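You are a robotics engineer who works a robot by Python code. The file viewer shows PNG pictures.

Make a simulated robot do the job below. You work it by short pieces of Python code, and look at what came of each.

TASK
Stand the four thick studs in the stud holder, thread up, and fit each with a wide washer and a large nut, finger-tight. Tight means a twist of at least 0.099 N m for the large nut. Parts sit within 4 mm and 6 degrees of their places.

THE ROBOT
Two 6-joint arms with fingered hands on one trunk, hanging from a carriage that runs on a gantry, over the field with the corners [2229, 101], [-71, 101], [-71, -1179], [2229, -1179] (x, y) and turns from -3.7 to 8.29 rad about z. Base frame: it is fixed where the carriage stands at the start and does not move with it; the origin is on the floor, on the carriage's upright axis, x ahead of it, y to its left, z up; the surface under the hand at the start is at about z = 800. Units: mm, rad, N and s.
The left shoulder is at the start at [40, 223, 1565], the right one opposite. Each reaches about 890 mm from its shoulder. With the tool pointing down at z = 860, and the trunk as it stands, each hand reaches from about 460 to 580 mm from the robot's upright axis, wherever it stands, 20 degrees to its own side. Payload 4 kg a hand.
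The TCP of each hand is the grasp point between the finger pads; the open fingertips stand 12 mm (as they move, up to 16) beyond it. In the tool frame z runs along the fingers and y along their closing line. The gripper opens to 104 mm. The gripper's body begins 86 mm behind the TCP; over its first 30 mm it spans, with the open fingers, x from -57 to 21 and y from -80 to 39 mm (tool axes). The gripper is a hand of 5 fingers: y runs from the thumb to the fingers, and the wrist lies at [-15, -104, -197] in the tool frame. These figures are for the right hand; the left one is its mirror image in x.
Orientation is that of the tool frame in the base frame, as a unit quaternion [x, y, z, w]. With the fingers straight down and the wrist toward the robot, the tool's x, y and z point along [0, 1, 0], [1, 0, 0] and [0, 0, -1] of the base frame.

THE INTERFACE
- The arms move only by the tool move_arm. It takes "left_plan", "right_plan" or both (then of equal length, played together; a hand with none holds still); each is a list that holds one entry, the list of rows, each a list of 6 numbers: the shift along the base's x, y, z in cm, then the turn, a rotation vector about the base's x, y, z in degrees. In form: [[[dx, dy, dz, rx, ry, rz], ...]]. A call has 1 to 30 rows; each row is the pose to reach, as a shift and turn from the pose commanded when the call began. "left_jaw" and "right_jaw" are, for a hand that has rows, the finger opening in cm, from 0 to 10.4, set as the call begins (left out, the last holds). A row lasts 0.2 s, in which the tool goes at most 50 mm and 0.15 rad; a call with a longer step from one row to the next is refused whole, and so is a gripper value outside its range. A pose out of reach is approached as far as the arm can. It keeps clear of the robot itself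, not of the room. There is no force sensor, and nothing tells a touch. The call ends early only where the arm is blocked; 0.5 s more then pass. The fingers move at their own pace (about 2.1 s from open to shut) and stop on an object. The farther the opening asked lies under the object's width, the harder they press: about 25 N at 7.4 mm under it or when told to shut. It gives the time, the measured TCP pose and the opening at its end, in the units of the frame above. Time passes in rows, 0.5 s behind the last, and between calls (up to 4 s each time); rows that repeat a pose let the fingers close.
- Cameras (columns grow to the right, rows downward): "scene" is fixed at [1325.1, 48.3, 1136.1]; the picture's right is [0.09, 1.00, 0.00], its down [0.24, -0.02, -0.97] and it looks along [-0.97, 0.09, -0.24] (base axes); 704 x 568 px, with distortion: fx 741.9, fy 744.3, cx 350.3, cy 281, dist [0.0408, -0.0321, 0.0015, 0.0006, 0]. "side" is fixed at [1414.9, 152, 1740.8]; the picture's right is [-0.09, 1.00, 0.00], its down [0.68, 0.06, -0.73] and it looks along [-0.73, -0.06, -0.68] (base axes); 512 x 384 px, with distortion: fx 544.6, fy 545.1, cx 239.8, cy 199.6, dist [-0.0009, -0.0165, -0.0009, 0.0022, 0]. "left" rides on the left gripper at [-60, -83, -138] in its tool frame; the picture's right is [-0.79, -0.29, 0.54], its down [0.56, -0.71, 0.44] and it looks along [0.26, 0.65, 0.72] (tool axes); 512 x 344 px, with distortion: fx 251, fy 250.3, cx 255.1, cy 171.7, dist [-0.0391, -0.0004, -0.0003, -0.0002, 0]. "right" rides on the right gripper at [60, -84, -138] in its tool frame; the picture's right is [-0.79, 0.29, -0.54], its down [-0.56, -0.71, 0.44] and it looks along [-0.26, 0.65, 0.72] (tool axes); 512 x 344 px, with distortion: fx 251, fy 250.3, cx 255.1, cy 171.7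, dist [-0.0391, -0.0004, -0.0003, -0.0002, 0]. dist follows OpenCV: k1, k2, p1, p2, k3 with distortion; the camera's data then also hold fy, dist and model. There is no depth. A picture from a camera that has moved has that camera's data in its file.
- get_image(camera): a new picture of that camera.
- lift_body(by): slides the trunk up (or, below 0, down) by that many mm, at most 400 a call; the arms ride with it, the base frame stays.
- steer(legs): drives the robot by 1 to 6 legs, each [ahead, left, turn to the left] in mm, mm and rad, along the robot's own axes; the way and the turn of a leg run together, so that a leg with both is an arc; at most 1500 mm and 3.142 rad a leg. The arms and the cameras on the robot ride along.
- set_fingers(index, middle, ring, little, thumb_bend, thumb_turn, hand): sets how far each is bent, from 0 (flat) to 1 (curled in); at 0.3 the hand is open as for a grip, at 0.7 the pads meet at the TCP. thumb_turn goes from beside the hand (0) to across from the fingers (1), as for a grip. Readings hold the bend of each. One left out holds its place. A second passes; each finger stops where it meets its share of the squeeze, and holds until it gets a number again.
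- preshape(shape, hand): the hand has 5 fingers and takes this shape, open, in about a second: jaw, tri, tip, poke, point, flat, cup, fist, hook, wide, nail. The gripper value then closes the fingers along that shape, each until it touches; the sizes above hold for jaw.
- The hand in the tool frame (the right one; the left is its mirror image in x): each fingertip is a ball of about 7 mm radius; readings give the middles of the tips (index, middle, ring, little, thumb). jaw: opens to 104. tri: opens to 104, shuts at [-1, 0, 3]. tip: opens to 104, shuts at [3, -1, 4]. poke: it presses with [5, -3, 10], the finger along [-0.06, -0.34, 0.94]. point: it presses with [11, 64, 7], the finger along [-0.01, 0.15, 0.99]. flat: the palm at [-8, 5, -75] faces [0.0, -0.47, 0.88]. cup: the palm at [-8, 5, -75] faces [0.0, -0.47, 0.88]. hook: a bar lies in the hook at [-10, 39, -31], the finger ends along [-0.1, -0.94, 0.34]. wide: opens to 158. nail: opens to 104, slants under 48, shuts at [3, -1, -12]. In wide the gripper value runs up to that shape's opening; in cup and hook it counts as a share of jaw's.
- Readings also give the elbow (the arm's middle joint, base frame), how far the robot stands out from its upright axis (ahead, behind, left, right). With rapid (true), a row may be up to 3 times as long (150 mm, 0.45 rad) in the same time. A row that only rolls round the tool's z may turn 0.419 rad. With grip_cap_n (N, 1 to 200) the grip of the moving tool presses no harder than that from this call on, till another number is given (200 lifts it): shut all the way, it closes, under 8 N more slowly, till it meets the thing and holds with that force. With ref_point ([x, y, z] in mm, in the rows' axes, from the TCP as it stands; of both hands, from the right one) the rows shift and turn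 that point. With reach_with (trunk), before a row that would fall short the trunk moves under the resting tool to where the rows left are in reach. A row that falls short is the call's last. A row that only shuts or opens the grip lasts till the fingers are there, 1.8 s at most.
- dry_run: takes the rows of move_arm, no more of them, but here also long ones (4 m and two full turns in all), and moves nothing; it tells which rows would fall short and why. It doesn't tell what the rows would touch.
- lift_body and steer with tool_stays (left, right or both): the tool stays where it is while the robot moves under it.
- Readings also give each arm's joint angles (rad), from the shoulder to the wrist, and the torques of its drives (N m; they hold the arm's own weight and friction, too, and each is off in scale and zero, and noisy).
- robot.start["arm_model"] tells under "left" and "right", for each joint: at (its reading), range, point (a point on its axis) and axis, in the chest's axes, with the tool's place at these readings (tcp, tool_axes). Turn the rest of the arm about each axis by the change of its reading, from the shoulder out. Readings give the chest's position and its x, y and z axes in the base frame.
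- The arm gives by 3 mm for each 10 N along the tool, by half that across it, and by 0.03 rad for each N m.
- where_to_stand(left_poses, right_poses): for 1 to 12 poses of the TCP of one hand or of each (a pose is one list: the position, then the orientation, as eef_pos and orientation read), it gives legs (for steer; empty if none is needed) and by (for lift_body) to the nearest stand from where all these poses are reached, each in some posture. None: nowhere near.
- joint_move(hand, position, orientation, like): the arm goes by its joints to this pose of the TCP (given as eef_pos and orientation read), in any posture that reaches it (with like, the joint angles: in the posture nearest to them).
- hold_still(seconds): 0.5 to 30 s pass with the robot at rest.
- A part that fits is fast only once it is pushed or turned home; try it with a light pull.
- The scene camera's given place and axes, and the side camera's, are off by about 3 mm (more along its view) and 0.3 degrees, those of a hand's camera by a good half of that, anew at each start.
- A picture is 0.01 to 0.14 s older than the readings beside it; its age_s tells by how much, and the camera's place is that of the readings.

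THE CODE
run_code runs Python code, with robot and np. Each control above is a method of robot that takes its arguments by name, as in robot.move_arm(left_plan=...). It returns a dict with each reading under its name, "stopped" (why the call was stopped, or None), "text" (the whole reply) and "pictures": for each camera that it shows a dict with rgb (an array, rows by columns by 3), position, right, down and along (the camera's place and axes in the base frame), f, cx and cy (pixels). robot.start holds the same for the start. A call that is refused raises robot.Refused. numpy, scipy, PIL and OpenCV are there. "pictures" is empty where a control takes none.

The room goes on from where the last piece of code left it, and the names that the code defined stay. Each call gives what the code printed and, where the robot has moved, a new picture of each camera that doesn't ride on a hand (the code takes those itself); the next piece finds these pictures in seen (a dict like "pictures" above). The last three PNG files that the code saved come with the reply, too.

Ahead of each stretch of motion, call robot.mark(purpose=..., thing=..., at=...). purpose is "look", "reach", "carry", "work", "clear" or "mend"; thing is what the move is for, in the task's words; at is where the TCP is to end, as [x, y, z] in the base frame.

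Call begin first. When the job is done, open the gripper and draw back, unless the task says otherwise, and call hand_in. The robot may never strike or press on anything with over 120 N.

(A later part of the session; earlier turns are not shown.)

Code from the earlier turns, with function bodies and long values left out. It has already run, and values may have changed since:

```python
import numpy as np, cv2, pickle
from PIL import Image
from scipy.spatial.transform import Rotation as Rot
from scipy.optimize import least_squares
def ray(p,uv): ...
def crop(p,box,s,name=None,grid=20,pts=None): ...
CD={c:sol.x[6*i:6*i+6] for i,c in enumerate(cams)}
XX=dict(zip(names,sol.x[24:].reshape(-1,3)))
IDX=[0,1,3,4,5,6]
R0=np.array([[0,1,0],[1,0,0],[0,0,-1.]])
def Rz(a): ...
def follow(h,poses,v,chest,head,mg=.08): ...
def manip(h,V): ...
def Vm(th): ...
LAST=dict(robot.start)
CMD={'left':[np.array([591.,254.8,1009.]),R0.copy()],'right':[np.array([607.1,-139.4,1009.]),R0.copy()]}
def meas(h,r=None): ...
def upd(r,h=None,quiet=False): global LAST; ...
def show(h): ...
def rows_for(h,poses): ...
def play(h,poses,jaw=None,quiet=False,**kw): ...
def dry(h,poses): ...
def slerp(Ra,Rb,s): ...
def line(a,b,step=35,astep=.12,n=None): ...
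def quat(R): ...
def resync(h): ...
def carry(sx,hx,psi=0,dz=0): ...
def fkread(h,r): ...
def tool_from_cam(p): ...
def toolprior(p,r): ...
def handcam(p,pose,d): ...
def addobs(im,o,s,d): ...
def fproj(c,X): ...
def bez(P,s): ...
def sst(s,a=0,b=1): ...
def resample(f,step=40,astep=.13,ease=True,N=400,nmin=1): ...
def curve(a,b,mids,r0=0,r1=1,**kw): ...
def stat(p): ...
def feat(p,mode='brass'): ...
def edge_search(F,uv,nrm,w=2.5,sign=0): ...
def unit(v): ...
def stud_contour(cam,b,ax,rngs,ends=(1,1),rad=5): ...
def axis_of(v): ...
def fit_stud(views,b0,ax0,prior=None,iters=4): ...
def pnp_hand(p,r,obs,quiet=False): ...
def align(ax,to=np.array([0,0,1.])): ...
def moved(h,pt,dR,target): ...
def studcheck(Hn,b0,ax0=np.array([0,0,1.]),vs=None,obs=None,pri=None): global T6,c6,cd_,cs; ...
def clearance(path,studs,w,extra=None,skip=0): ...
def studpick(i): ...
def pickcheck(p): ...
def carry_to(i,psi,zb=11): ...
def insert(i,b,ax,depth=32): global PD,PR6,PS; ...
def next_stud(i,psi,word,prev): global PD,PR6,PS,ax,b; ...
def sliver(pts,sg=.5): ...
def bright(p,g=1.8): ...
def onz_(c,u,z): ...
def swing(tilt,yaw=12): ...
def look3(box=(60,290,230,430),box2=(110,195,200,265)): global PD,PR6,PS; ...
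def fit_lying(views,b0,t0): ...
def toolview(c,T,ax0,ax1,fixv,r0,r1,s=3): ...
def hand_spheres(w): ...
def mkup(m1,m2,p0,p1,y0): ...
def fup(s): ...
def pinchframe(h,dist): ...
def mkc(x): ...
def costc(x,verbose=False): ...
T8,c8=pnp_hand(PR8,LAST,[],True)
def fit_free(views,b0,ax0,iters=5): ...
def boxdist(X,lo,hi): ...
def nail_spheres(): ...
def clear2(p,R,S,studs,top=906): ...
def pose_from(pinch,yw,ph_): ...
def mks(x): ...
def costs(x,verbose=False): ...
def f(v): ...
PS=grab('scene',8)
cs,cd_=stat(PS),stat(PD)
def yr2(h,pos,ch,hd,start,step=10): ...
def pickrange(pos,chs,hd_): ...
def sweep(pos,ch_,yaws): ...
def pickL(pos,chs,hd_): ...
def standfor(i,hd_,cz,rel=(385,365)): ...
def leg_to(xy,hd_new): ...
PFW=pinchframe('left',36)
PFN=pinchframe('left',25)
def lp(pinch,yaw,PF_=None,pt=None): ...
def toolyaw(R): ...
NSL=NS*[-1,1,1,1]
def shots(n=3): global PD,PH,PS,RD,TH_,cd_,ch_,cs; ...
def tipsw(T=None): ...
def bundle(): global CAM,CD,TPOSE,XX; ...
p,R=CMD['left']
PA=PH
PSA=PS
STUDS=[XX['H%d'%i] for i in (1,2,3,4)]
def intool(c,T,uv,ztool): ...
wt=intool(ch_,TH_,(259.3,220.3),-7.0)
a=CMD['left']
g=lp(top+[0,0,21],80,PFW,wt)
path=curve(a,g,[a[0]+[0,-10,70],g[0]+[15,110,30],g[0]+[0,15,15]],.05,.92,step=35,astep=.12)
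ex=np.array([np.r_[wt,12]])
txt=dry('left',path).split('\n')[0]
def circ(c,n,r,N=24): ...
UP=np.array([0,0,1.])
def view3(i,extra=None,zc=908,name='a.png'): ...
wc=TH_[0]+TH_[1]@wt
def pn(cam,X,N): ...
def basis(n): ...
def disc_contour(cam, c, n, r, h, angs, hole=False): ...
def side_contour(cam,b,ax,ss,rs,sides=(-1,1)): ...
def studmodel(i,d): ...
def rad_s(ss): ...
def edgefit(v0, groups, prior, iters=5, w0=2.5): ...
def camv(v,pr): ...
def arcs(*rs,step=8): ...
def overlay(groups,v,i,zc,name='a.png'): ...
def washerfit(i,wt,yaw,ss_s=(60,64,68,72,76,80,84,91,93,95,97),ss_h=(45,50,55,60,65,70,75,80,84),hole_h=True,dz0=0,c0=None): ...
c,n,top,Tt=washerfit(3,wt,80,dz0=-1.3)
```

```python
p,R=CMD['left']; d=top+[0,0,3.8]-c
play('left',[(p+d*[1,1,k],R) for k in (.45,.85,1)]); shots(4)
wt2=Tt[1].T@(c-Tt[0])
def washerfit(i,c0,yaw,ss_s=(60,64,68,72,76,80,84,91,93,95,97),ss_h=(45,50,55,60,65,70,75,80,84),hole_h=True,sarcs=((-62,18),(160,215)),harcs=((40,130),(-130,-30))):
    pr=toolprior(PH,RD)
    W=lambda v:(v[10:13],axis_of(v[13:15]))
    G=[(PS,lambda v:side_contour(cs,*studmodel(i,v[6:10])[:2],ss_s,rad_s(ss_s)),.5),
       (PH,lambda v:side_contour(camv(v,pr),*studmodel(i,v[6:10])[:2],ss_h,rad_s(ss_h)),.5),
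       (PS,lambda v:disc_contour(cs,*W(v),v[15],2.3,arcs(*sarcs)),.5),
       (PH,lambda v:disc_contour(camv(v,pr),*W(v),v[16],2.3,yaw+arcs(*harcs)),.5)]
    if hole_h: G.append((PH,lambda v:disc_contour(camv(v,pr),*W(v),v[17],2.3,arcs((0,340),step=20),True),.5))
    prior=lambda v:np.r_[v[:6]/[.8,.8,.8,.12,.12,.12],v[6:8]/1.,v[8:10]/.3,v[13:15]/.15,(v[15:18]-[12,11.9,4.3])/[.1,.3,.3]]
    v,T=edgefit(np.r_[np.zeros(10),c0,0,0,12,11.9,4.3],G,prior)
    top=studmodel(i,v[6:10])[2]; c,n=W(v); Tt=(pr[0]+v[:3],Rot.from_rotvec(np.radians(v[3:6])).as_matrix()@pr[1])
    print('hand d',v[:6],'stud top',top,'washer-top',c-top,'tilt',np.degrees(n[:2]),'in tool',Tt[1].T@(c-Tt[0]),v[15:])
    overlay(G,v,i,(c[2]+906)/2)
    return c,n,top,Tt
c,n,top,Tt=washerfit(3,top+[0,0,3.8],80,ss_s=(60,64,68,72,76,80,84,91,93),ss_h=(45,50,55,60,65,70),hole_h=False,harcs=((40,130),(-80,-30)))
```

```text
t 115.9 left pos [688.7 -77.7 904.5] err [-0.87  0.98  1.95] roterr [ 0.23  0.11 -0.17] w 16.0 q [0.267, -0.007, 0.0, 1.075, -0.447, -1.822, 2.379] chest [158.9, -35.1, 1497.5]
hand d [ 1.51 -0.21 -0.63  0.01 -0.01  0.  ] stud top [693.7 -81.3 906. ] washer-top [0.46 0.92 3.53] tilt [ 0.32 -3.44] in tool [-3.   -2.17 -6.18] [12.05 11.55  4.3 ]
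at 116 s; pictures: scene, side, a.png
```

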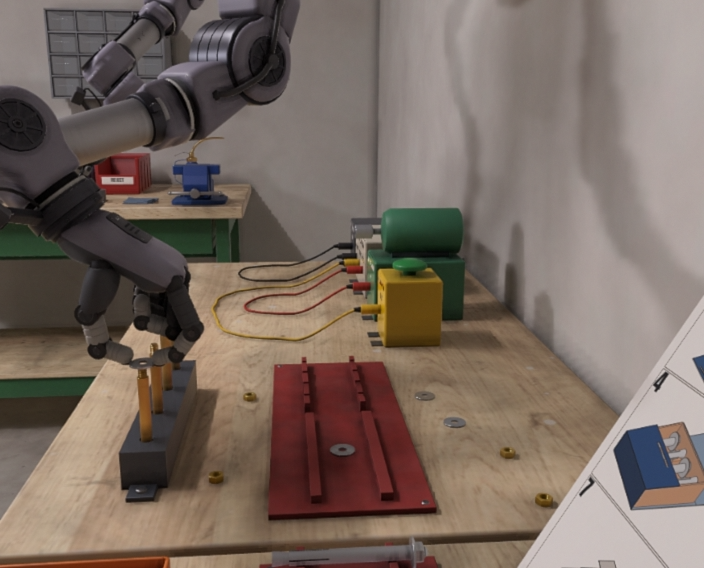

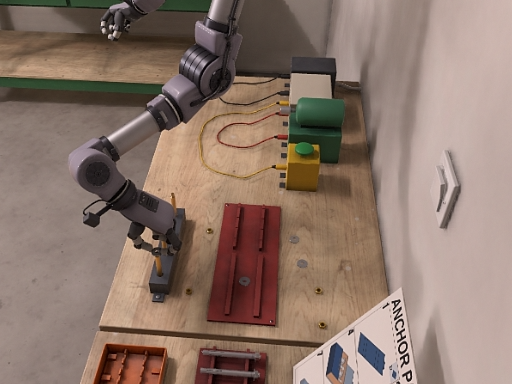

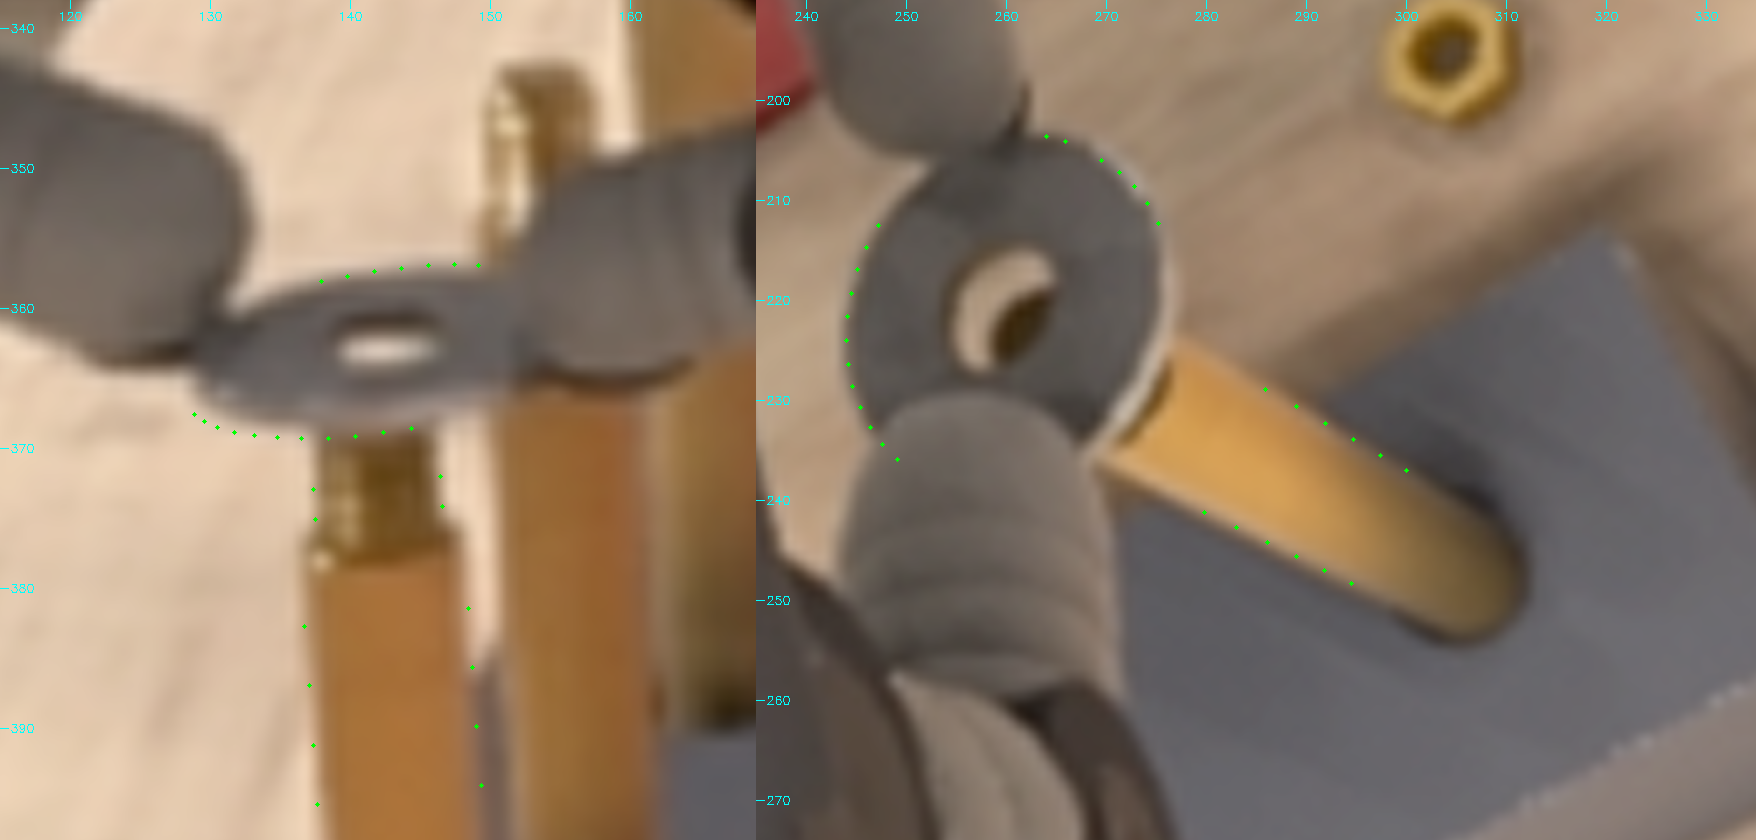

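```python
p,R=CMD['left']; d=np.array([-.4,-1.1,0])
play('left',[(p+d+[0,0,-z],R) for z in (.7,2,3.5,6,9,11.7)]); shots(3); print(LAST['left_fingertips'])
view3(3,None,900)
```

```text
t 117.5 left pos [689.8 -79.5 892.8] err [0.63 0.28 1.95] roterr [ 0.11  0.11 -0.17] w 16.1 q [0.281, -0.009, 0.0, 1.018, -0.443, -1.782, 2.4] chest [158.9, -35.1, 1497.5]
[[-7.0, 12.4, -12.3], [10.1, -2.5, -56.9], [26.9, -4.6, -64.1], [43.4, -7.7, -69.6], [0.3, -19.1, -13.0]]
at 117 s; pictures: scene, side, a.png
```

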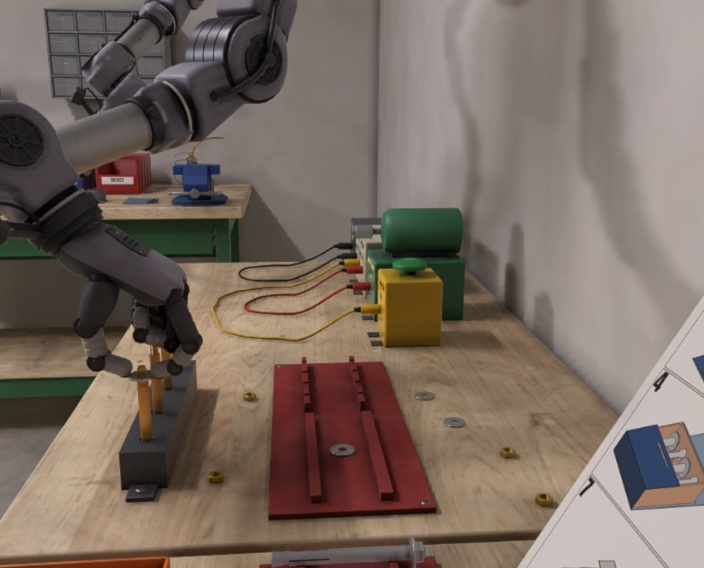

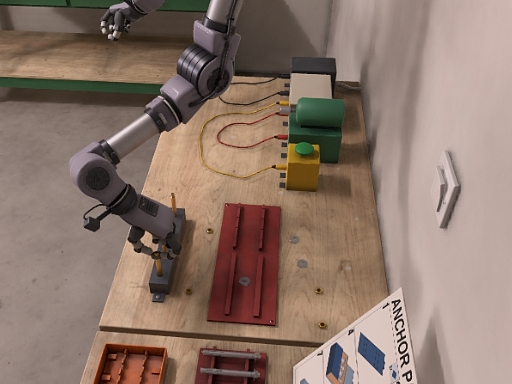

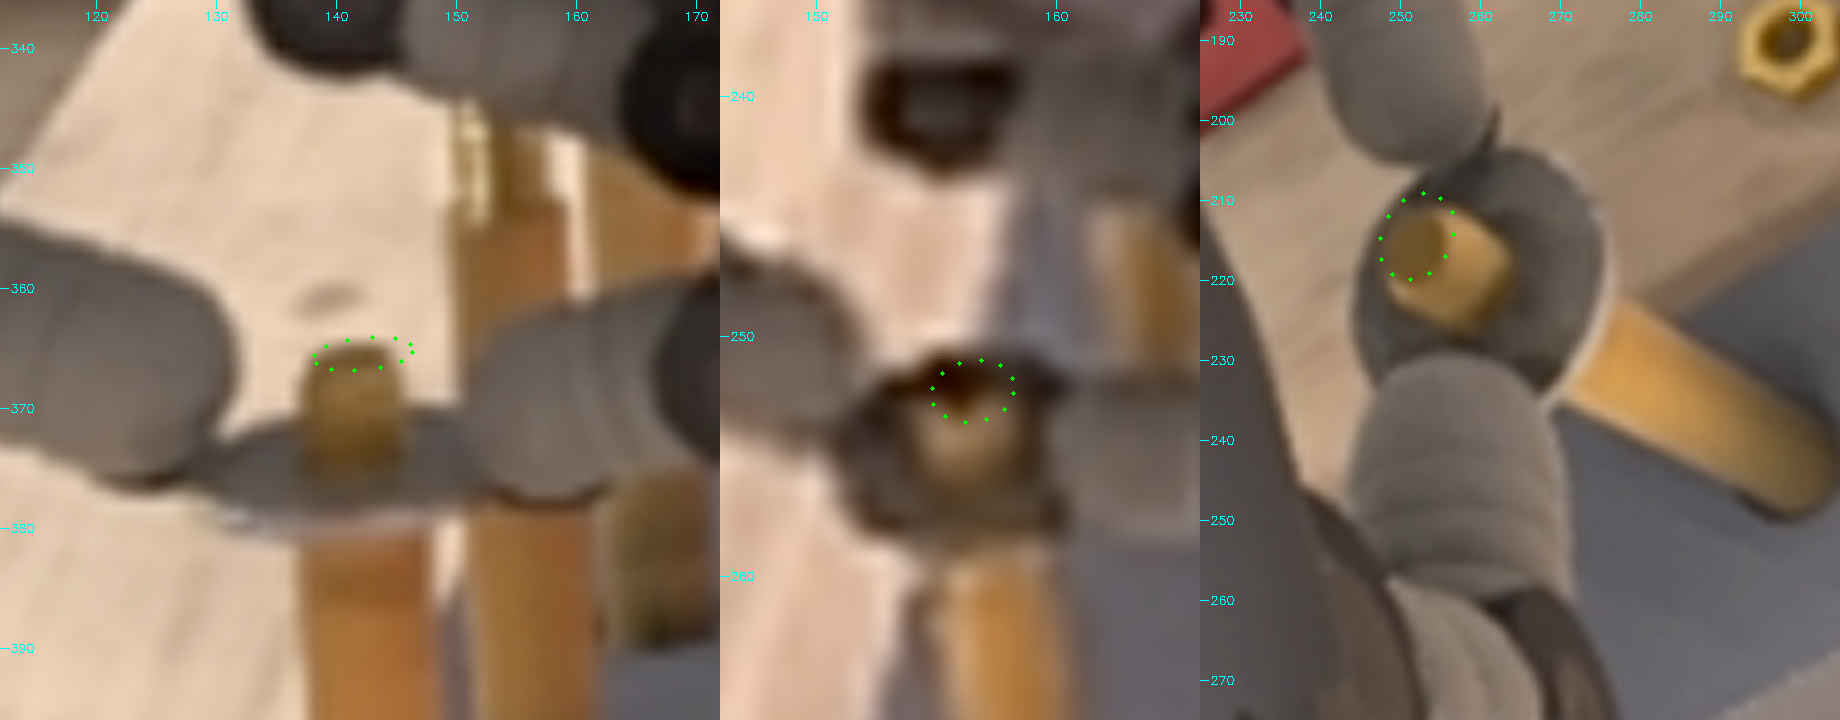

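```python
NH=6.8
def hexverts(c,n,yaw,af=13.):
    # c centre of top face; yaw = direction of a flat's normal (deg)
    e1,e2=basis(n); t=np.radians(yaw+30+60*np.arange(6)); D=np.cos(t)[:,None]*e1+np.sin(t)[:,None]*e2
    t2=np.radians(yaw+30*np.arange(12)); D2=np.cos(t2)[:,None]*e1+np.sin(t2)[:,None]*e2
    rc=af/np.sqrt(3)*.985
    return np.vstack([c+rc*D-.7*n,c+rc*D-(NH-.7)*n,c+af*.47*D2,c+af*.47*D2-NH*n])
def hull_contour(cam,V,dirs):
    u=fproj(cam,V); h=cv2.convexHull(u.astype(np.float32),returnPoints=False).ravel(); H=u[h]; c0=u.mean(0)
    A=H;B=np.roll(H,-1,0);E=B-A; Nn=unit(np.c_[E[:,1],-E[:,0]]); Nn*=np.sign(((A-c0)*Nn).sum(1))[:,None]
    D=np.c_[np.cos(np.radians(dirs)),np.sin(np.radians(dirs))]
    den=D@Nn.T; t=np.where(den>1e-6,((A-c0)*Nn).sum(1)[None]/np.maximum(den,1e-6),1e9); k=t.argmin(1)
    return c0+D*t[np.arange(len(D)),k][:,None],Nn[k]
def yellow(p):
    im=p['rgb'].astype(float)+8; return (np.log((im[...,0]*.4+im[...,1]*.6)/im[...,2])*120)[...,None]
def nutfit_table(views,c0,show=None):
    dirs=np.arange(0,360,10); best=[]
    Fs=[yellow(c) for c,_ in views]
    for y0 in (0,15,30,45):
        v=np.r_[np.zeros(2*len(views)),y0,13.]
        fn=lambda v,k:hull_contour(views[k][0],hexverts(c0+np.r_[v[2*k:2*k+2],0],UP,v[-2],v[-1]),dirs)
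        for it in range(4):
            T=[]
            for k in range(len(views)):
                u,n=fn(v,k); e,w=edge_search(Fs[k],u,n,2 if it<2 else 1.25,-1); T.append((e,n,np.clip(w/3,0,1)*views[k][1]))
            s=least_squares(lambda v:np.concatenate([((fn(v,k)[0]-e)*n).sum(1)*w/.3 for k,(e,n,w) in enumerate(T)]+[v[:-2]/2,[(v[-1]-13)/.3]]),v,loss='soft_l1',diff_step=1e-4,x_scale=np.r_[np.ones(len(v)-2),10,1]); v=s.x
        best.append((s.cost,v))
    best.sort(key=lambda b:b[0]); v=best[0][1]
    print([(round(b[0],1),round(b[1][-2]%60)) for b in best],v)
    ims=[]
    for k,(c,_) in enumerate(views):
        u=fproj(c,c0)[0].astype(int); ims.append(crop(bright(c,1.2),(u[0]-13,u[1]-11,u[0]+13,u[1]+15),10,None,0,pts=fn(v,k)[0][::2]))
    return v,np.hstack(ims)
NY={};rows=[]
for n,vs in (('N1',[cs,ch_,CAM['left']]),('N2',[cs,c8 if False else CAM['R1'],CAM['side']]),('N3',[cs,CAM['left'],CAM['R2']]),('N4',[cs,CAM['left'],CAM['R1']])):
    v,im=nutfit_table([(c,1) for c in vs],XX[n]); NY[n]=v[-2]%60; rows.append(im)
Image.fromarray(np.vstack(rows)).save('a.png'); print(NY)
```

```text
[(np.float64(107.2), 2), (np.float64(109.9), 0), (np.float64(112.8), 2), (np.float64(115.8), 2)] [ 0.78  0.04  0.63 -1.28  0.27  1.5   2.14  9.96]
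[(np.float64(105.4), 2), (np.float64(107.7), 2), (np.float64(107.7), 2), (np.float64(107.8), 2)] [-0.72 -0.27 -0.38  1.69  0.76  0.5   2.35 10.63]
[(np.float64(81.4), 33), (np.float64(86.3), 51), (np.float64(107.6), 55), (np.float64(110.7), 52)] [-0.    0.49 -0.57 -0.46  1.77  0.91 32.67 11.71]
[(np.float64(120.1), 48), (np.float64(120.5), 50), (np.float64(130.7), 48), (np.float64(136.0), 48)] [-0.42  0.59 -0.51  1.3   1.02  1.3  47.56 11.3 ]
{'N1': np.float64(2.13719272325184), 'N2': np.float64(2.347500366762834), 'N3': np.float64(32.66609182050512), 'N4': np.float64(47.56130634362502)}
at 117 s; pictures: a.png
```

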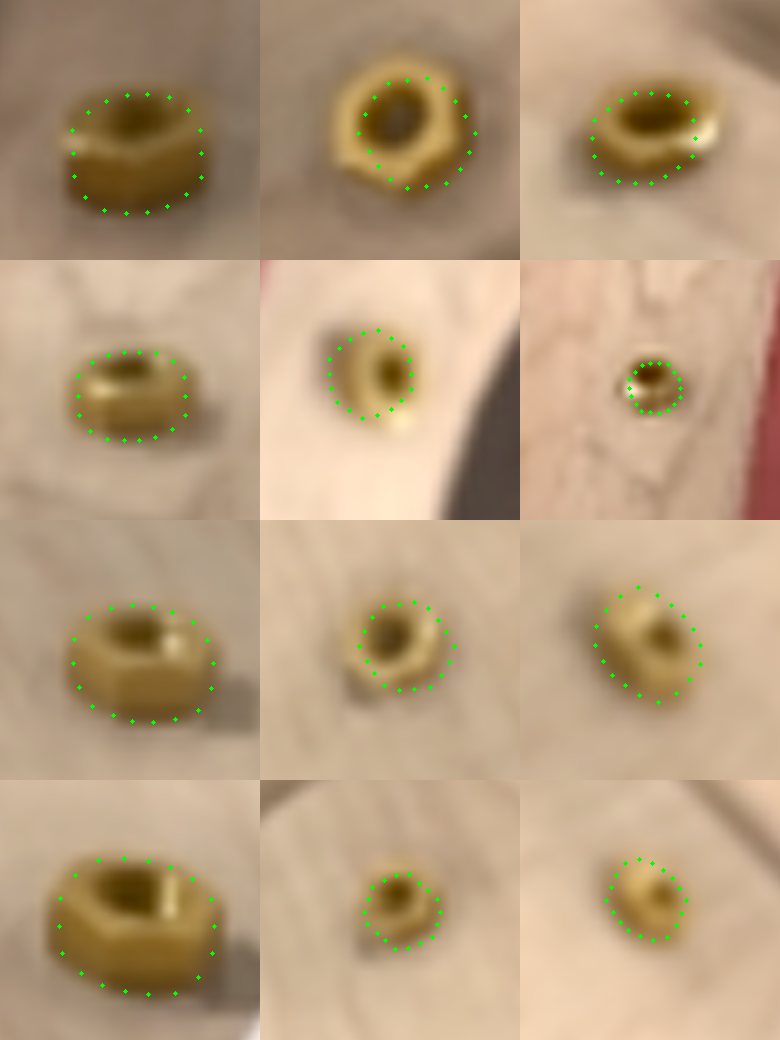

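```python
NY.update(N1=33,N3=52,N4=47)
ptn=np.array([-3.3,-1.8,-12.6])
def go_part(n,yaw,PF_,pt,zc,jaw,rel_jaw,word,lift=45,extra_hi=0):
    a=CMD['left']; hov=lp([XX[n][0],XX[n][1],zc],yaw,PF_,pt)
    y0=toolyaw(a[1]); y0=YAW[0]+((y0-YAW[0]+180)%360-180); y1=toolyaw(hov[1]); y1=yaw+((y1-yaw+180)%360-180)
    dirv=unit((hov[0]-a[0])*[1,1,0]); L=np.linalg.norm((hov[0]-a[0])[:2])
    tilt=a[1]@(Rz(y0)@R0).T
    f=lambda s:(bez([a[0],a[0]+[0,0,lift],a[0]+dirv*L*.35+[0,0,lift+extra_hi],hov[0]-dirv*L*.15+[0,0,85+extra_hi],hov[0]+[0,0,35],hov[0]],s),slerp(tilt,np.eye(3),sst(s,0,.5))@Rz(y0+(y1-y0)*sst(s,.08,.9))@R0)
    path=resample(f,step=38,astep=.135)
    cl=[round(clear2(p,R,NSL,STUDS)) for p,R in path]; txt=dry('left',path+[(hov[0]-[0,0,21],hov[1])]).split('\n')[0]; print(len(path),cl,txt)
    assert txt.startswith('every') and min(cl[2:])>8 and len(path)<=30
    if rel_jaw: 
        play('left',[a],jaw=rel_jaw,quiet=True)
    robot.mark(purpose='reach',thing=word,at=(hov[0]-[0,0,20]).tolist())
    play('left',path[:2],quiet=True) if False else None
    return path
YAW=[90]
robot.mark(purpose='clear',thing='wide washer',at=CMD['left'][0].tolist())
path=go_part('N4',47,PFN,ptn,826,None,27,'large nut')
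play('left',path); YAW=[61]; shots(4); print(LAST['left_fingertips'])
def rectify(c,ctr,half=16,k=20,pts=None,g=1.2):
    t=np.arange(-half,half,1/k); A,B=np.meshgrid(t,t); X=np.stack([ctr[0]+A,ctr[1]-B,np.full_like(A,ctr[2])],-1)
    u=fproj(c,X.reshape(-1,3)).reshape(A.shape+(2,)).astype(np.float32)
    im=cv2.remap(bright(c,g)['rgb'],u[...,0],u[...,1],cv2.INTER_CUBIC)
    if pts is not None:
        for q in pts: cv2.circle(im,(int((q[0]-ctr[0]+half)*k),int((ctr[1]-q[1]+half)*k)),2,(0,255,0),-1)
    return im
def hexpts(c,yaw): t=np.radians(yaw+30+60*np.arange(6)); return np.vstack([c+7.3*np.c_[np.cos(t),np.sin(t),0*t],[c]])
def nutview(n,yaw):
    u=fproj(cs,XX[n])[0].astype(int)
    Image.fromarray(np.hstack([rectify(ch_,XX[n],pts=hexpts(XX[n],yaw)),crop(bright(PS,1.2),(u[0]-45,u[1]-50,u[0]+35,u[1]+30),8,None,10,pts=fproj(cs,np.vstack([tipsw(),XX[n]]))),crop(bright(PH,1.2),(215,170,322,277),6,None,10,pts=fproj(ch_,tipsw()))[:640]])).save('a.png')
    print('tips',tipsw(),'nut',XX[n],'tool-cmd',TH_[0]-CMD['left'][0])
nutview('N4',47)
```

```text
13 [2, 19, 39, 68, 99, 95, 89, 82, 79, 76, 71, 69, 66] every row is in reach
t 121.6 left pos [767.7 266.7 813.8] err [1.05 0.18 0.4 ] roterr [ 0.39  0.14 -0.07] w 27.7 q [-0.202, 0.517, 0.0, 0.944, -0.117, -0.969, 2.005] chest [158.9, -35.1, 1497.5]
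[[-7.8, 20.0, -11.8], [9.9, -4.4, -47.9], [26.1, -6.4, -56.3], [42.5, -10.2, -62.3], [-0.3, -22.1, -13.0]]
tips [[784.11 280.24 825.76]
 [757.02 247.15 826.85]] nut [768.66 263.34 806.47] tool-cmd [0.88 0.12 0.52]
at 122 s; pictures: scene, side, a.png
```

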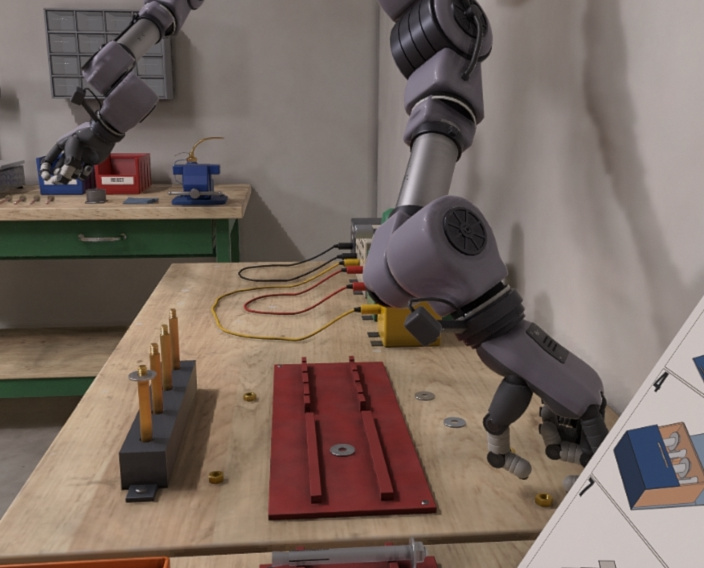

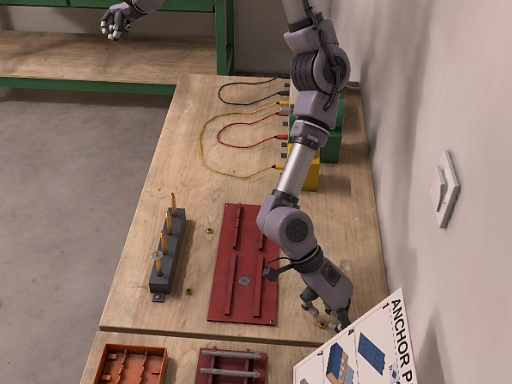

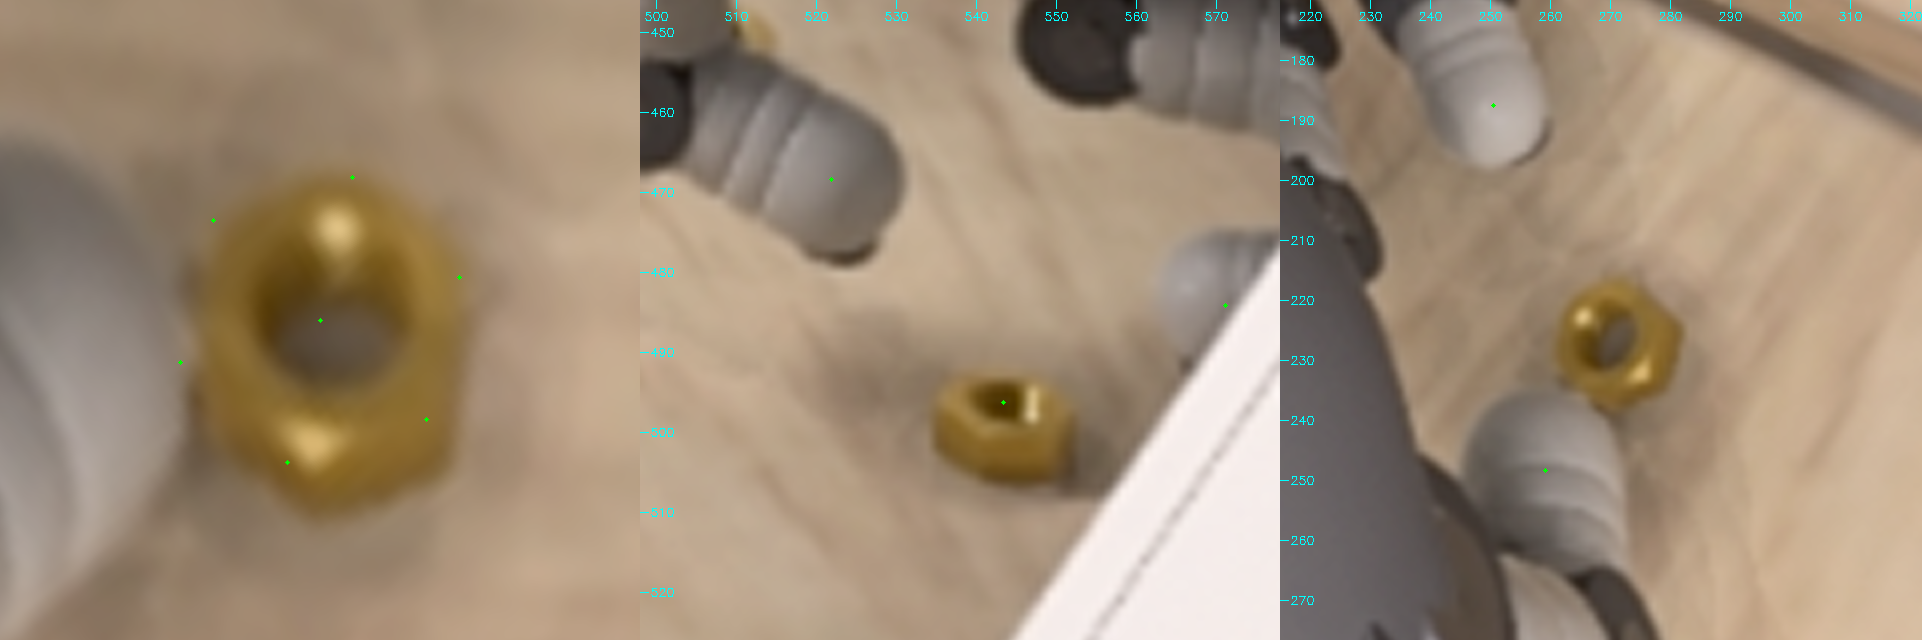

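```python
ptn=np.array([-3.2,-2.4,-12.4])
def true2cmd(T):
    # command that brings the estimated true pose TH_ to T
    p,R=CMD['left']; return (p+(T[0]-TH_[0]),T[1]@TH_[1].T@R)
def pick(xy,zs,yaw,PF_,pt,press=1.5,cap=5):
    g=true2cmd(lp([xy[0],xy[1],zs+7.2-press],yaw,PF_,pt)); a=CMD['left']
    P=[(a[0]+(g[0]-a[0])*[min(1,k*2),min(1,k*2),k],slerp(a[1],g[1],min(1,k*1.6))) for k in (.3,.62,.85,.96,1)]
    tq0=np.array(LAST['left_joint torques'])
    play('left',P); print(np.array(LAST['left_joint torques'])-tq0,LAST['left_fingertips'][0],LAST['left_fingertips'][4])
    play('left',[g]*3,jaw=0,grip_cap_n=cap); print(LAST['left_fingertips'][0],LAST['left_fingertips'][4])
pick(XX['N4'][:2]+[.65,.4],799.8,51,PFN,ptn)
shots(2); PA=PH; PSA=PS
p,R=CMD['left']; play('left',[(p+[0,0,z],R) for z in (8,16)]); print(LAST['left_fingertips'][0],LAST['left_fingertips'][4])
shots(3)
Image.fromarray(np.vstack([np.hstack([crop(bright(q,1.2),(220,180,300,260),8,None,10) for q in (PA,PH)]),np.hstack([crop(bright(q,1.2),(500,455,580,520),8,None,10) for q in (PSA,PS)])])).save('a.png')
```

```text
t 122.8 left pos [768.4 267.5 794.9] err [1.85 0.34 2.32] roterr [ 0.34 -0.05 -0.06] w 28.3 q [-0.103, 0.483, 0.0, 0.768, -0.148, -0.916, 2.047] chest [158.9, -35.1, 1497.5]
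[ 0.69 -0.72  0.14 -0.75  0.35  0.17  0.  ] [-7.8, 20.0, -11.8] [-0.3, -22.1, -13.0]
t 123.9 left pos [768.8 267.6 795.3] err [2.25 0.44 2.72] roterr [ 0.34 -0.05 -0.06] w 9.1 q [-0.103, 0.483, 0.0, 0.77, -0.148, -0.918, 2.047] chest [159.1, -35.0, 1497.6]
[-7.7, 8.2, -11.0] [-0.2, -14.6, -12.9]
t 124.8 left pos [766.5 268.4 809.4] err [-0.05  1.24  0.82] roterr [ 0.36  0.07 -0.06] w 8.0 q [-0.161, 0.506, 0.0, 0.887, -0.11, -0.986, 2.042] chest [158.8, -35.1, 1497.4]
[-6.8, 9.4, -12.1] [0.3, -14.0, -13.0]
at 125 s; pictures: scene, side, a.png
```

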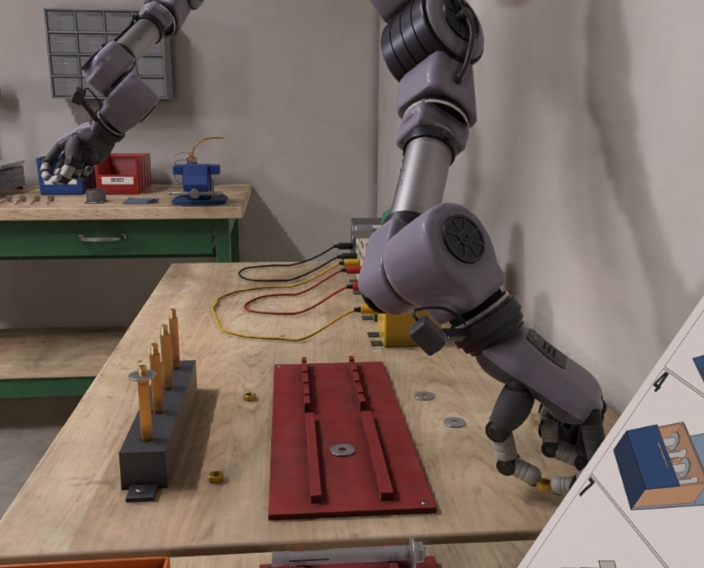

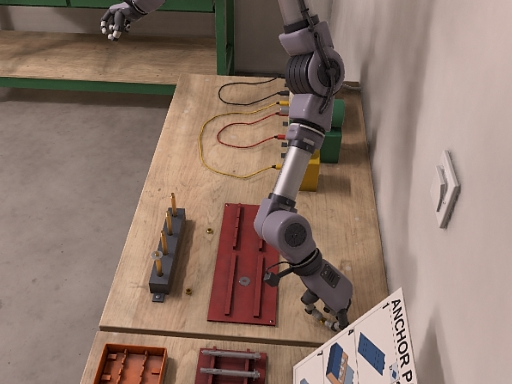

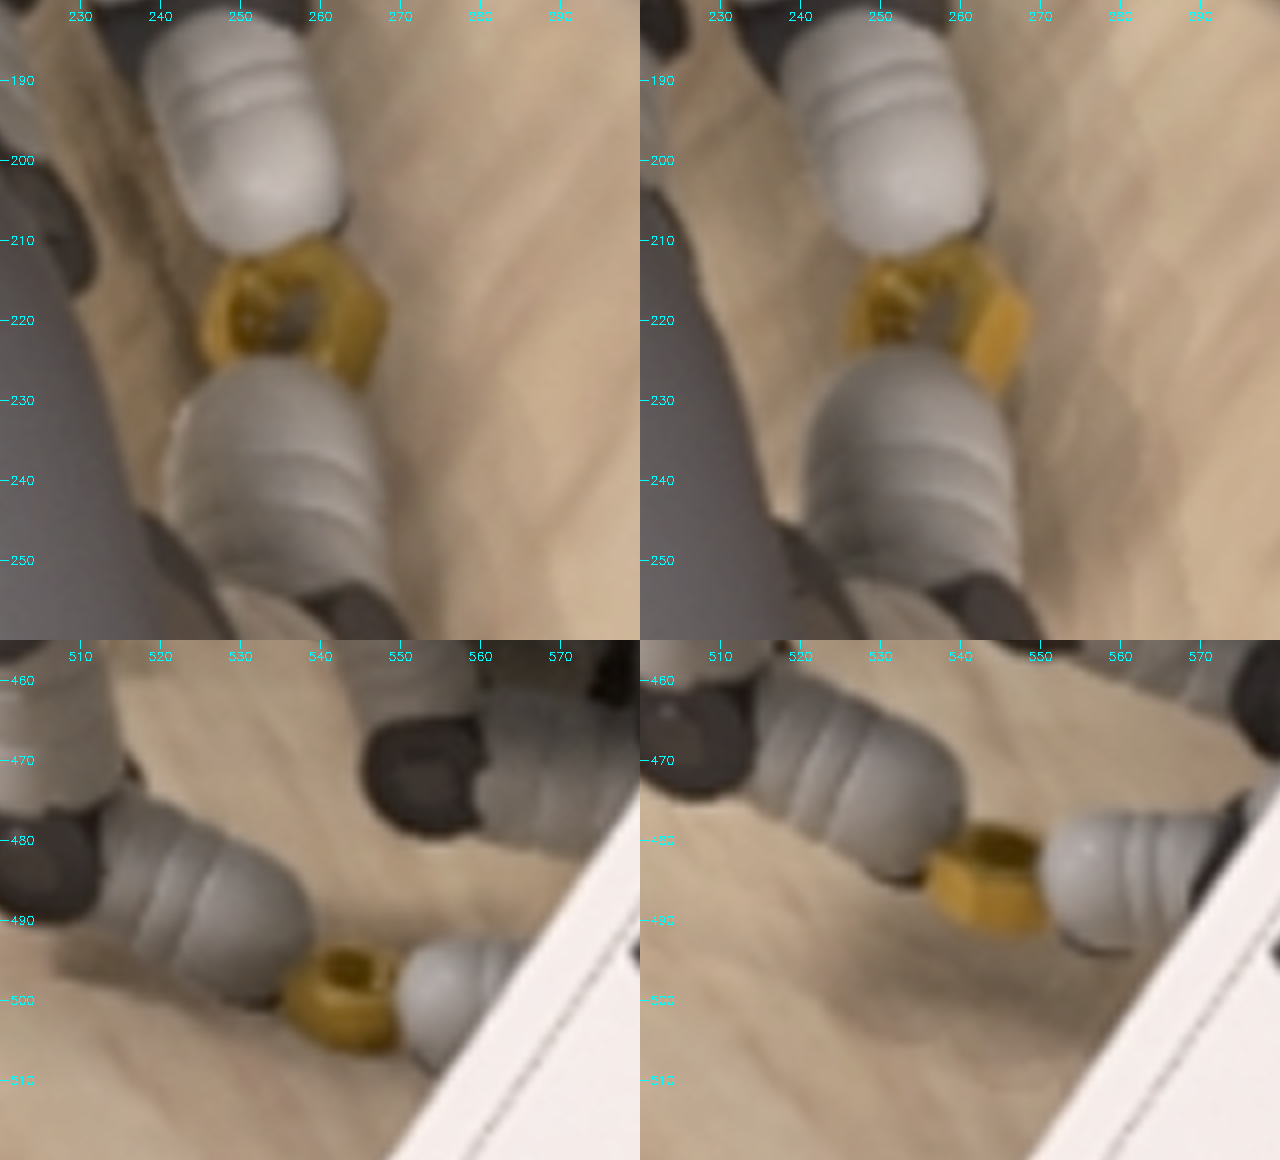

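```python
nt=intool(ch_,TH_,(254.2,219),-11.); print(nt)
def carry_part(i,yaw,PF_,pt,h,word,y0,zend):
    a=CMD['left']; top=STUDS[i]*[1,1,0]+[0,0,906]; g=lp(top+[0,0,h],yaw,PF_,pt)
    dirv=unit((g[0]-a[0])*[1,1,0]); L=np.linalg.norm((g[0]-a[0])[:2])
    path=curve(a,g,[a[0]+[0,0,70],g[0]-dirv*min(110,L*.5)+[0,0,32],g[0]-dirv*15+[0,0,18]],.05,.92,step=35,astep=.12)
    cl=[round(clear2(p,R,np.vstack([NSL,[np.r_[pt,9]]]),STUDS)) for p,R in path]; txt=dry('left',path).split('\n')[0]; print(cl,txt); assert txt.startswith('every') and min(cl[1:-2])>8
    robot.mark(purpose='carry',thing=word,at=(g[0]-[0,0,h-zend]).tolist())
    play('left',path); shots(4); print(LAST['left_fingertips'][0],LAST['left_fingertips'][4])
carry_part(3,104,PFN,nt,18,'large nut',61,6); YAW=[118]
nc=TH_[0]+TH_[1]@nt
view3(3,hexpts(nc,104),912); print(nc-top)
```

```text
[ -2.42  -2.27 -11.  ]
[66, 67, 71, 74, 77, 79, 85, 92, 98, 92, 71, 53, 38, 26, 12, 4] left hand would fall short: row 13, 14 (row 13: joint 5 at its end (1 is at the shoulder); short by 11.0 mm and 0.035 rad; another posture of the arm reaches the last pose; with reach_with the robot looks for a place from which the rows are in reach)
Traceback (most recent call last):
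  File "code90", line 10, in <module>
    carry_part(3,104,PFN,nt,18,'large nut',61,6); YAW=[118]
    ~~~~~~~~~~^^^^^^^^^^^^^^^^^^^^^^^^^^^^^^^^^^
  File "code90", line 7, in carry_part
    cl=[round(clear2(p,R,np.vstack([NSL,[np.r_[pt,9]]]),STUDS)) for p,R in path]; txt=dry('left',path).split('\n')[0]; print(cl,txt); assert txt.startswith('every') and min(cl[1:-2])>8
                                                                                                                                             ^^^^^^^^^^^^^^^^^^^^^^^^^^^^^^^^^^^^^^^^^^^
AssertionError
at 125 s; pictures: scene, side
```

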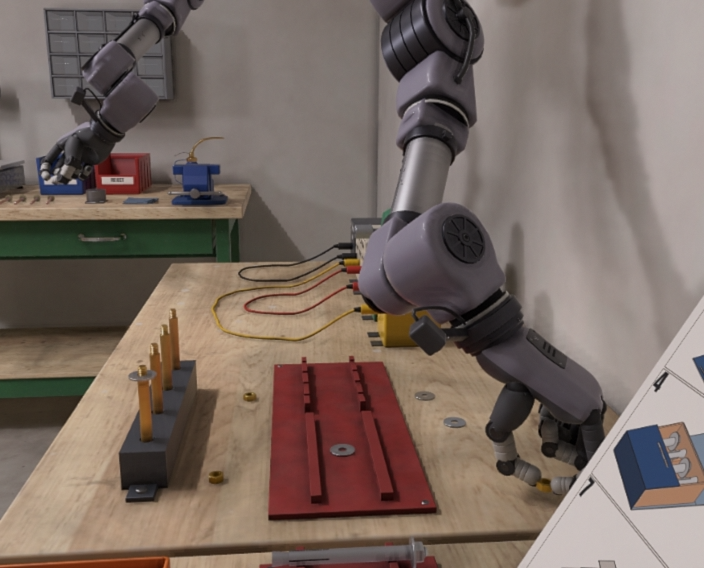

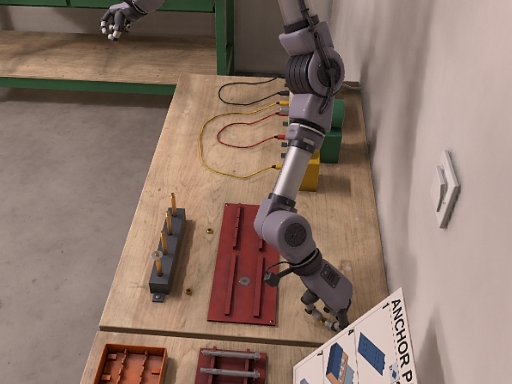

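```python
def chest(): 
    ax_=np.array(LAST['chest axes']); return np.array(LAST['chest position']),np.arctan2(ax_[0,1],ax_[0,0])
def qL(): return np.array(LAST['left_joint angles'])[IDX]
def carry_part(i,yaw,PF_,pt,h,word,zend):
    a=CMD['left']; top=STUDS[i]*[1,1,0]+[0,0,906]; g=lp(top+[0,0,h],yaw,PF_,pt)
    dirv=unit((g[0]-a[0])*[1,1,0]); L=np.linalg.norm((g[0]-a[0])[:2])
    path=curve(a,g,[a[0]+[0,0,60],g[0]-dirv*min(100,L*.6)+[0,0,10],g[0]-dirv*25+[0,0,5]],.05,.95,step=35,astep=.12)
    cl=[round(clear2(p,R,np.vstack([NSL,[np.r_[pt,9]]]),STUDS)) for p,R in path]; txt=dry('left',path).split('\n')[0]; print(cl,txt); 
    W=follow('left',path,qL(),*chest(),0.0); print(None if W is None else (W[:,4].min(),W[:,5].max()))
    assert txt.startswith('every') and min(cl[1:-2])>5
    robot.mark(purpose='carry',thing=word,at=(g[0]-[0,0,h-zend]).tolist())
    play('left',path); shots(4); print(LAST['left_fingertips'][0],LAST['left_fingertips'][4])
carry_part(3,96,PFN,nt,17,'large nut',6); YAW=[110]
nc=TH_[0]+TH_[1]@nt
view3(3,hexpts(nc,96),912); print(nc-top)
```

```text
[65, 62, 64, 65, 65, 68, 75, 81, 87, 69, 47, 28, 18, 8, 3] every row is in reach
(np.float64(-1.965024696177352), np.float64(2.6909829853493497))
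t 128.3 left pos [692.6 -77.3 913.4] err [1.72 1.91 1.4 ] roterr [-0.04  0.23 -0.19] w 7.0 q [0.354, 0.04, 0.0, 1.009, -0.232, -1.957, 2.688] chest [158.9, -35.1, 1497.5]
[-6.9, 7.6, -12.4] [0.3, -14.0, -13.0]
[ 1.41  1.88 17.92]
at 128 s; pictures: scene, side, a.png
```

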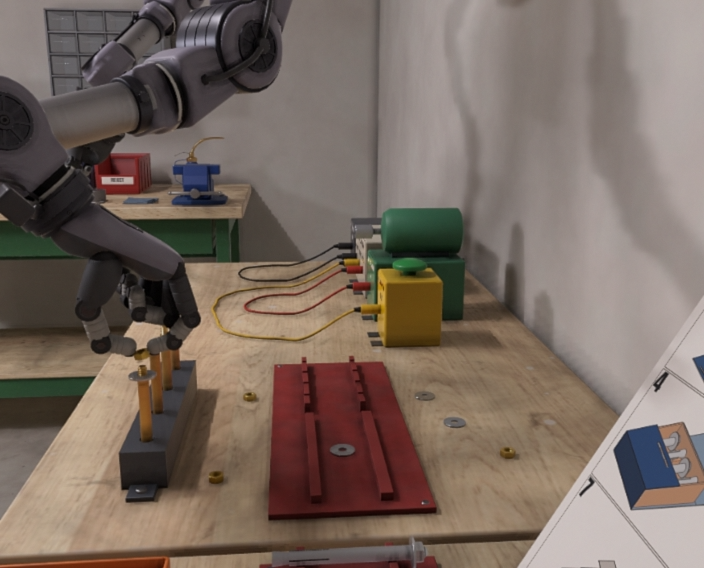

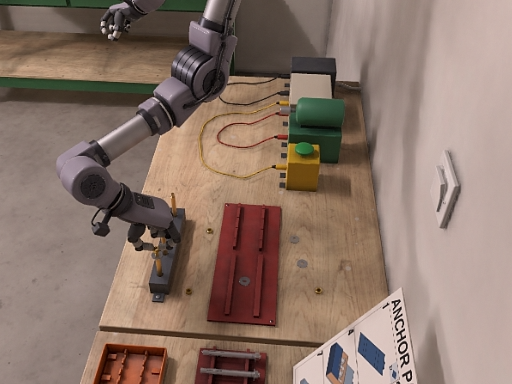

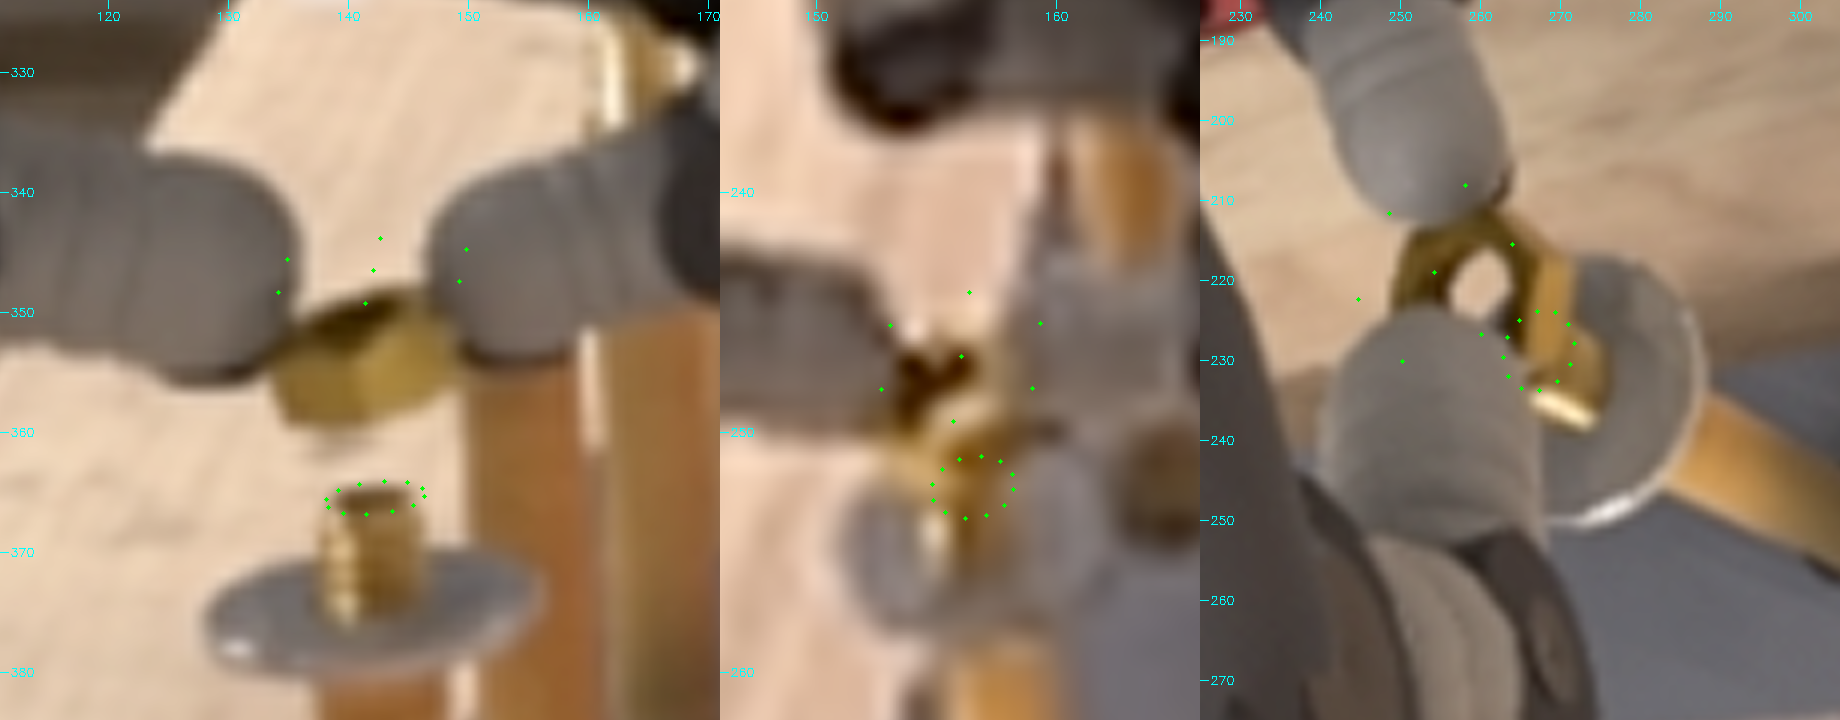

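```python
def corner(c,n,ang,zf,r=7.4):
    e1,e2=basis(n); return c+r*(np.cos(np.radians(ang))*e1+np.sin(np.radians(ang))*e2)-n*zf
def nutfit(i,c0,yaw,pts_s,pts_h,hole_h=None,sdirs=None,hdirs=None,ss_s=(60,64,68,72,76,80,92,94,96),ss_h=(45,50,55,60,65),n0=(0,0),washer=True):
    pr=toolprior(PH,RD); Nn=lambda v:(v[10:13],axis_of(v[13:15]),v[15]*100)
    G=[(PS,lambda v:side_contour(cs,*studmodel(i,v[6:10])[:2],ss_s,rad_s(ss_s)),.5),
       (PH,lambda v:side_contour(camv(v,pr),*studmodel(i,v[6:10])[:2],ss_h,rad_s(ss_h)),.5)]
    if sdirs is not None: G.append((PS,lambda v:hull_contour(cs,hexverts(*Nn(v)),sdirs),.5))
    if hdirs is not None: G.append((PH,lambda v:hull_contour(camv(v,pr),hexverts(*Nn(v)),hdirs),.6))
    def prior(v):
        c,n,y=Nn(v); r=[v[:6]/[.8,.8,.8,.12,.12,.12],v[6:8]/1.,v[8:10]/.3,v[13:15]/.3,[(y-yaw)/10]]; cam=camv(v,pr)
        for cm,pts in ((cs,pts_s),(cam,pts_h)):
            for ang,zf,u in pts: r.append((fproj(cm,corner(c,n,y+ang,zf) if ang is not None else c-n*zf)[0]-u)/.3)
        return np.concatenate(r)
    v0=np.r_[np.zeros(10),c0,n0,yaw/100]
    if pts_s or pts_h: v0=least_squares(prior,v0).x
    v,T=edgefit(v0,G,prior,w0=2)
    top=studmodel(i,v[6:10])[2]; c,n,y=Nn(v); Tt=(pr[0]+v[:3],Rot.from_rotvec(np.radians(v[3:6])).as_matrix()@pr[1])
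    print('hand d',v[:6],'stud top',top,'nut bottom-top',c-n*NH-top,'tilt',np.degrees(n[:2]),'yaw',y,'top in tool',Tt[1].T@(c-Tt[0]))
    allv=lambda cm:(lambda v:(fproj(cm,np.array([corner(c,n,y+30+60*k,z) for k in range(6) for z in (.5,6.3)]+[c])),None))
    overlay(G+[(PS,allv(cs),1),(PH,allv(camv(v,pr)),1)],v,i,(c[2]+906)/2)
    return c,n,y,top,Tt
S12=lambda x,y:np.array([111+x/12,324+y/12]); H8=lambda x,y:np.array([225+(x-1200)/8,185+y/8])
c,n,y,top,Tt=nutfit(3,nc-[0,0,3],96,[(-90,6.3,S12(358,426)),(-90,.5,S12(355,352)),(-150,6.3,S12(285,422)),(-30,6.3,S12(456,392)),(None,.3,S12(348,318))],[(-90,.5,H8(1537,258)),(-90,6.3,H8(1577,263)),(None,3.4,H8(1479,284))],sdirs=arcs((30,160),(255,295),step=10),hdirs=arcs((-55,-20),(170,195),step=8))
```

```text
hand d [ 1.27 -0.27 -0.87  0.02 -0.01 -0.  ] stud top [693.65 -80.94 906.  ] nut bottom-top [3.98 1.67 8.76] tilt [-2.03 -9.1 ] yaw 95.66442070117688 top in tool [-3.16 -3.24 -9.43]
at 128 s; pictures: a.png
```

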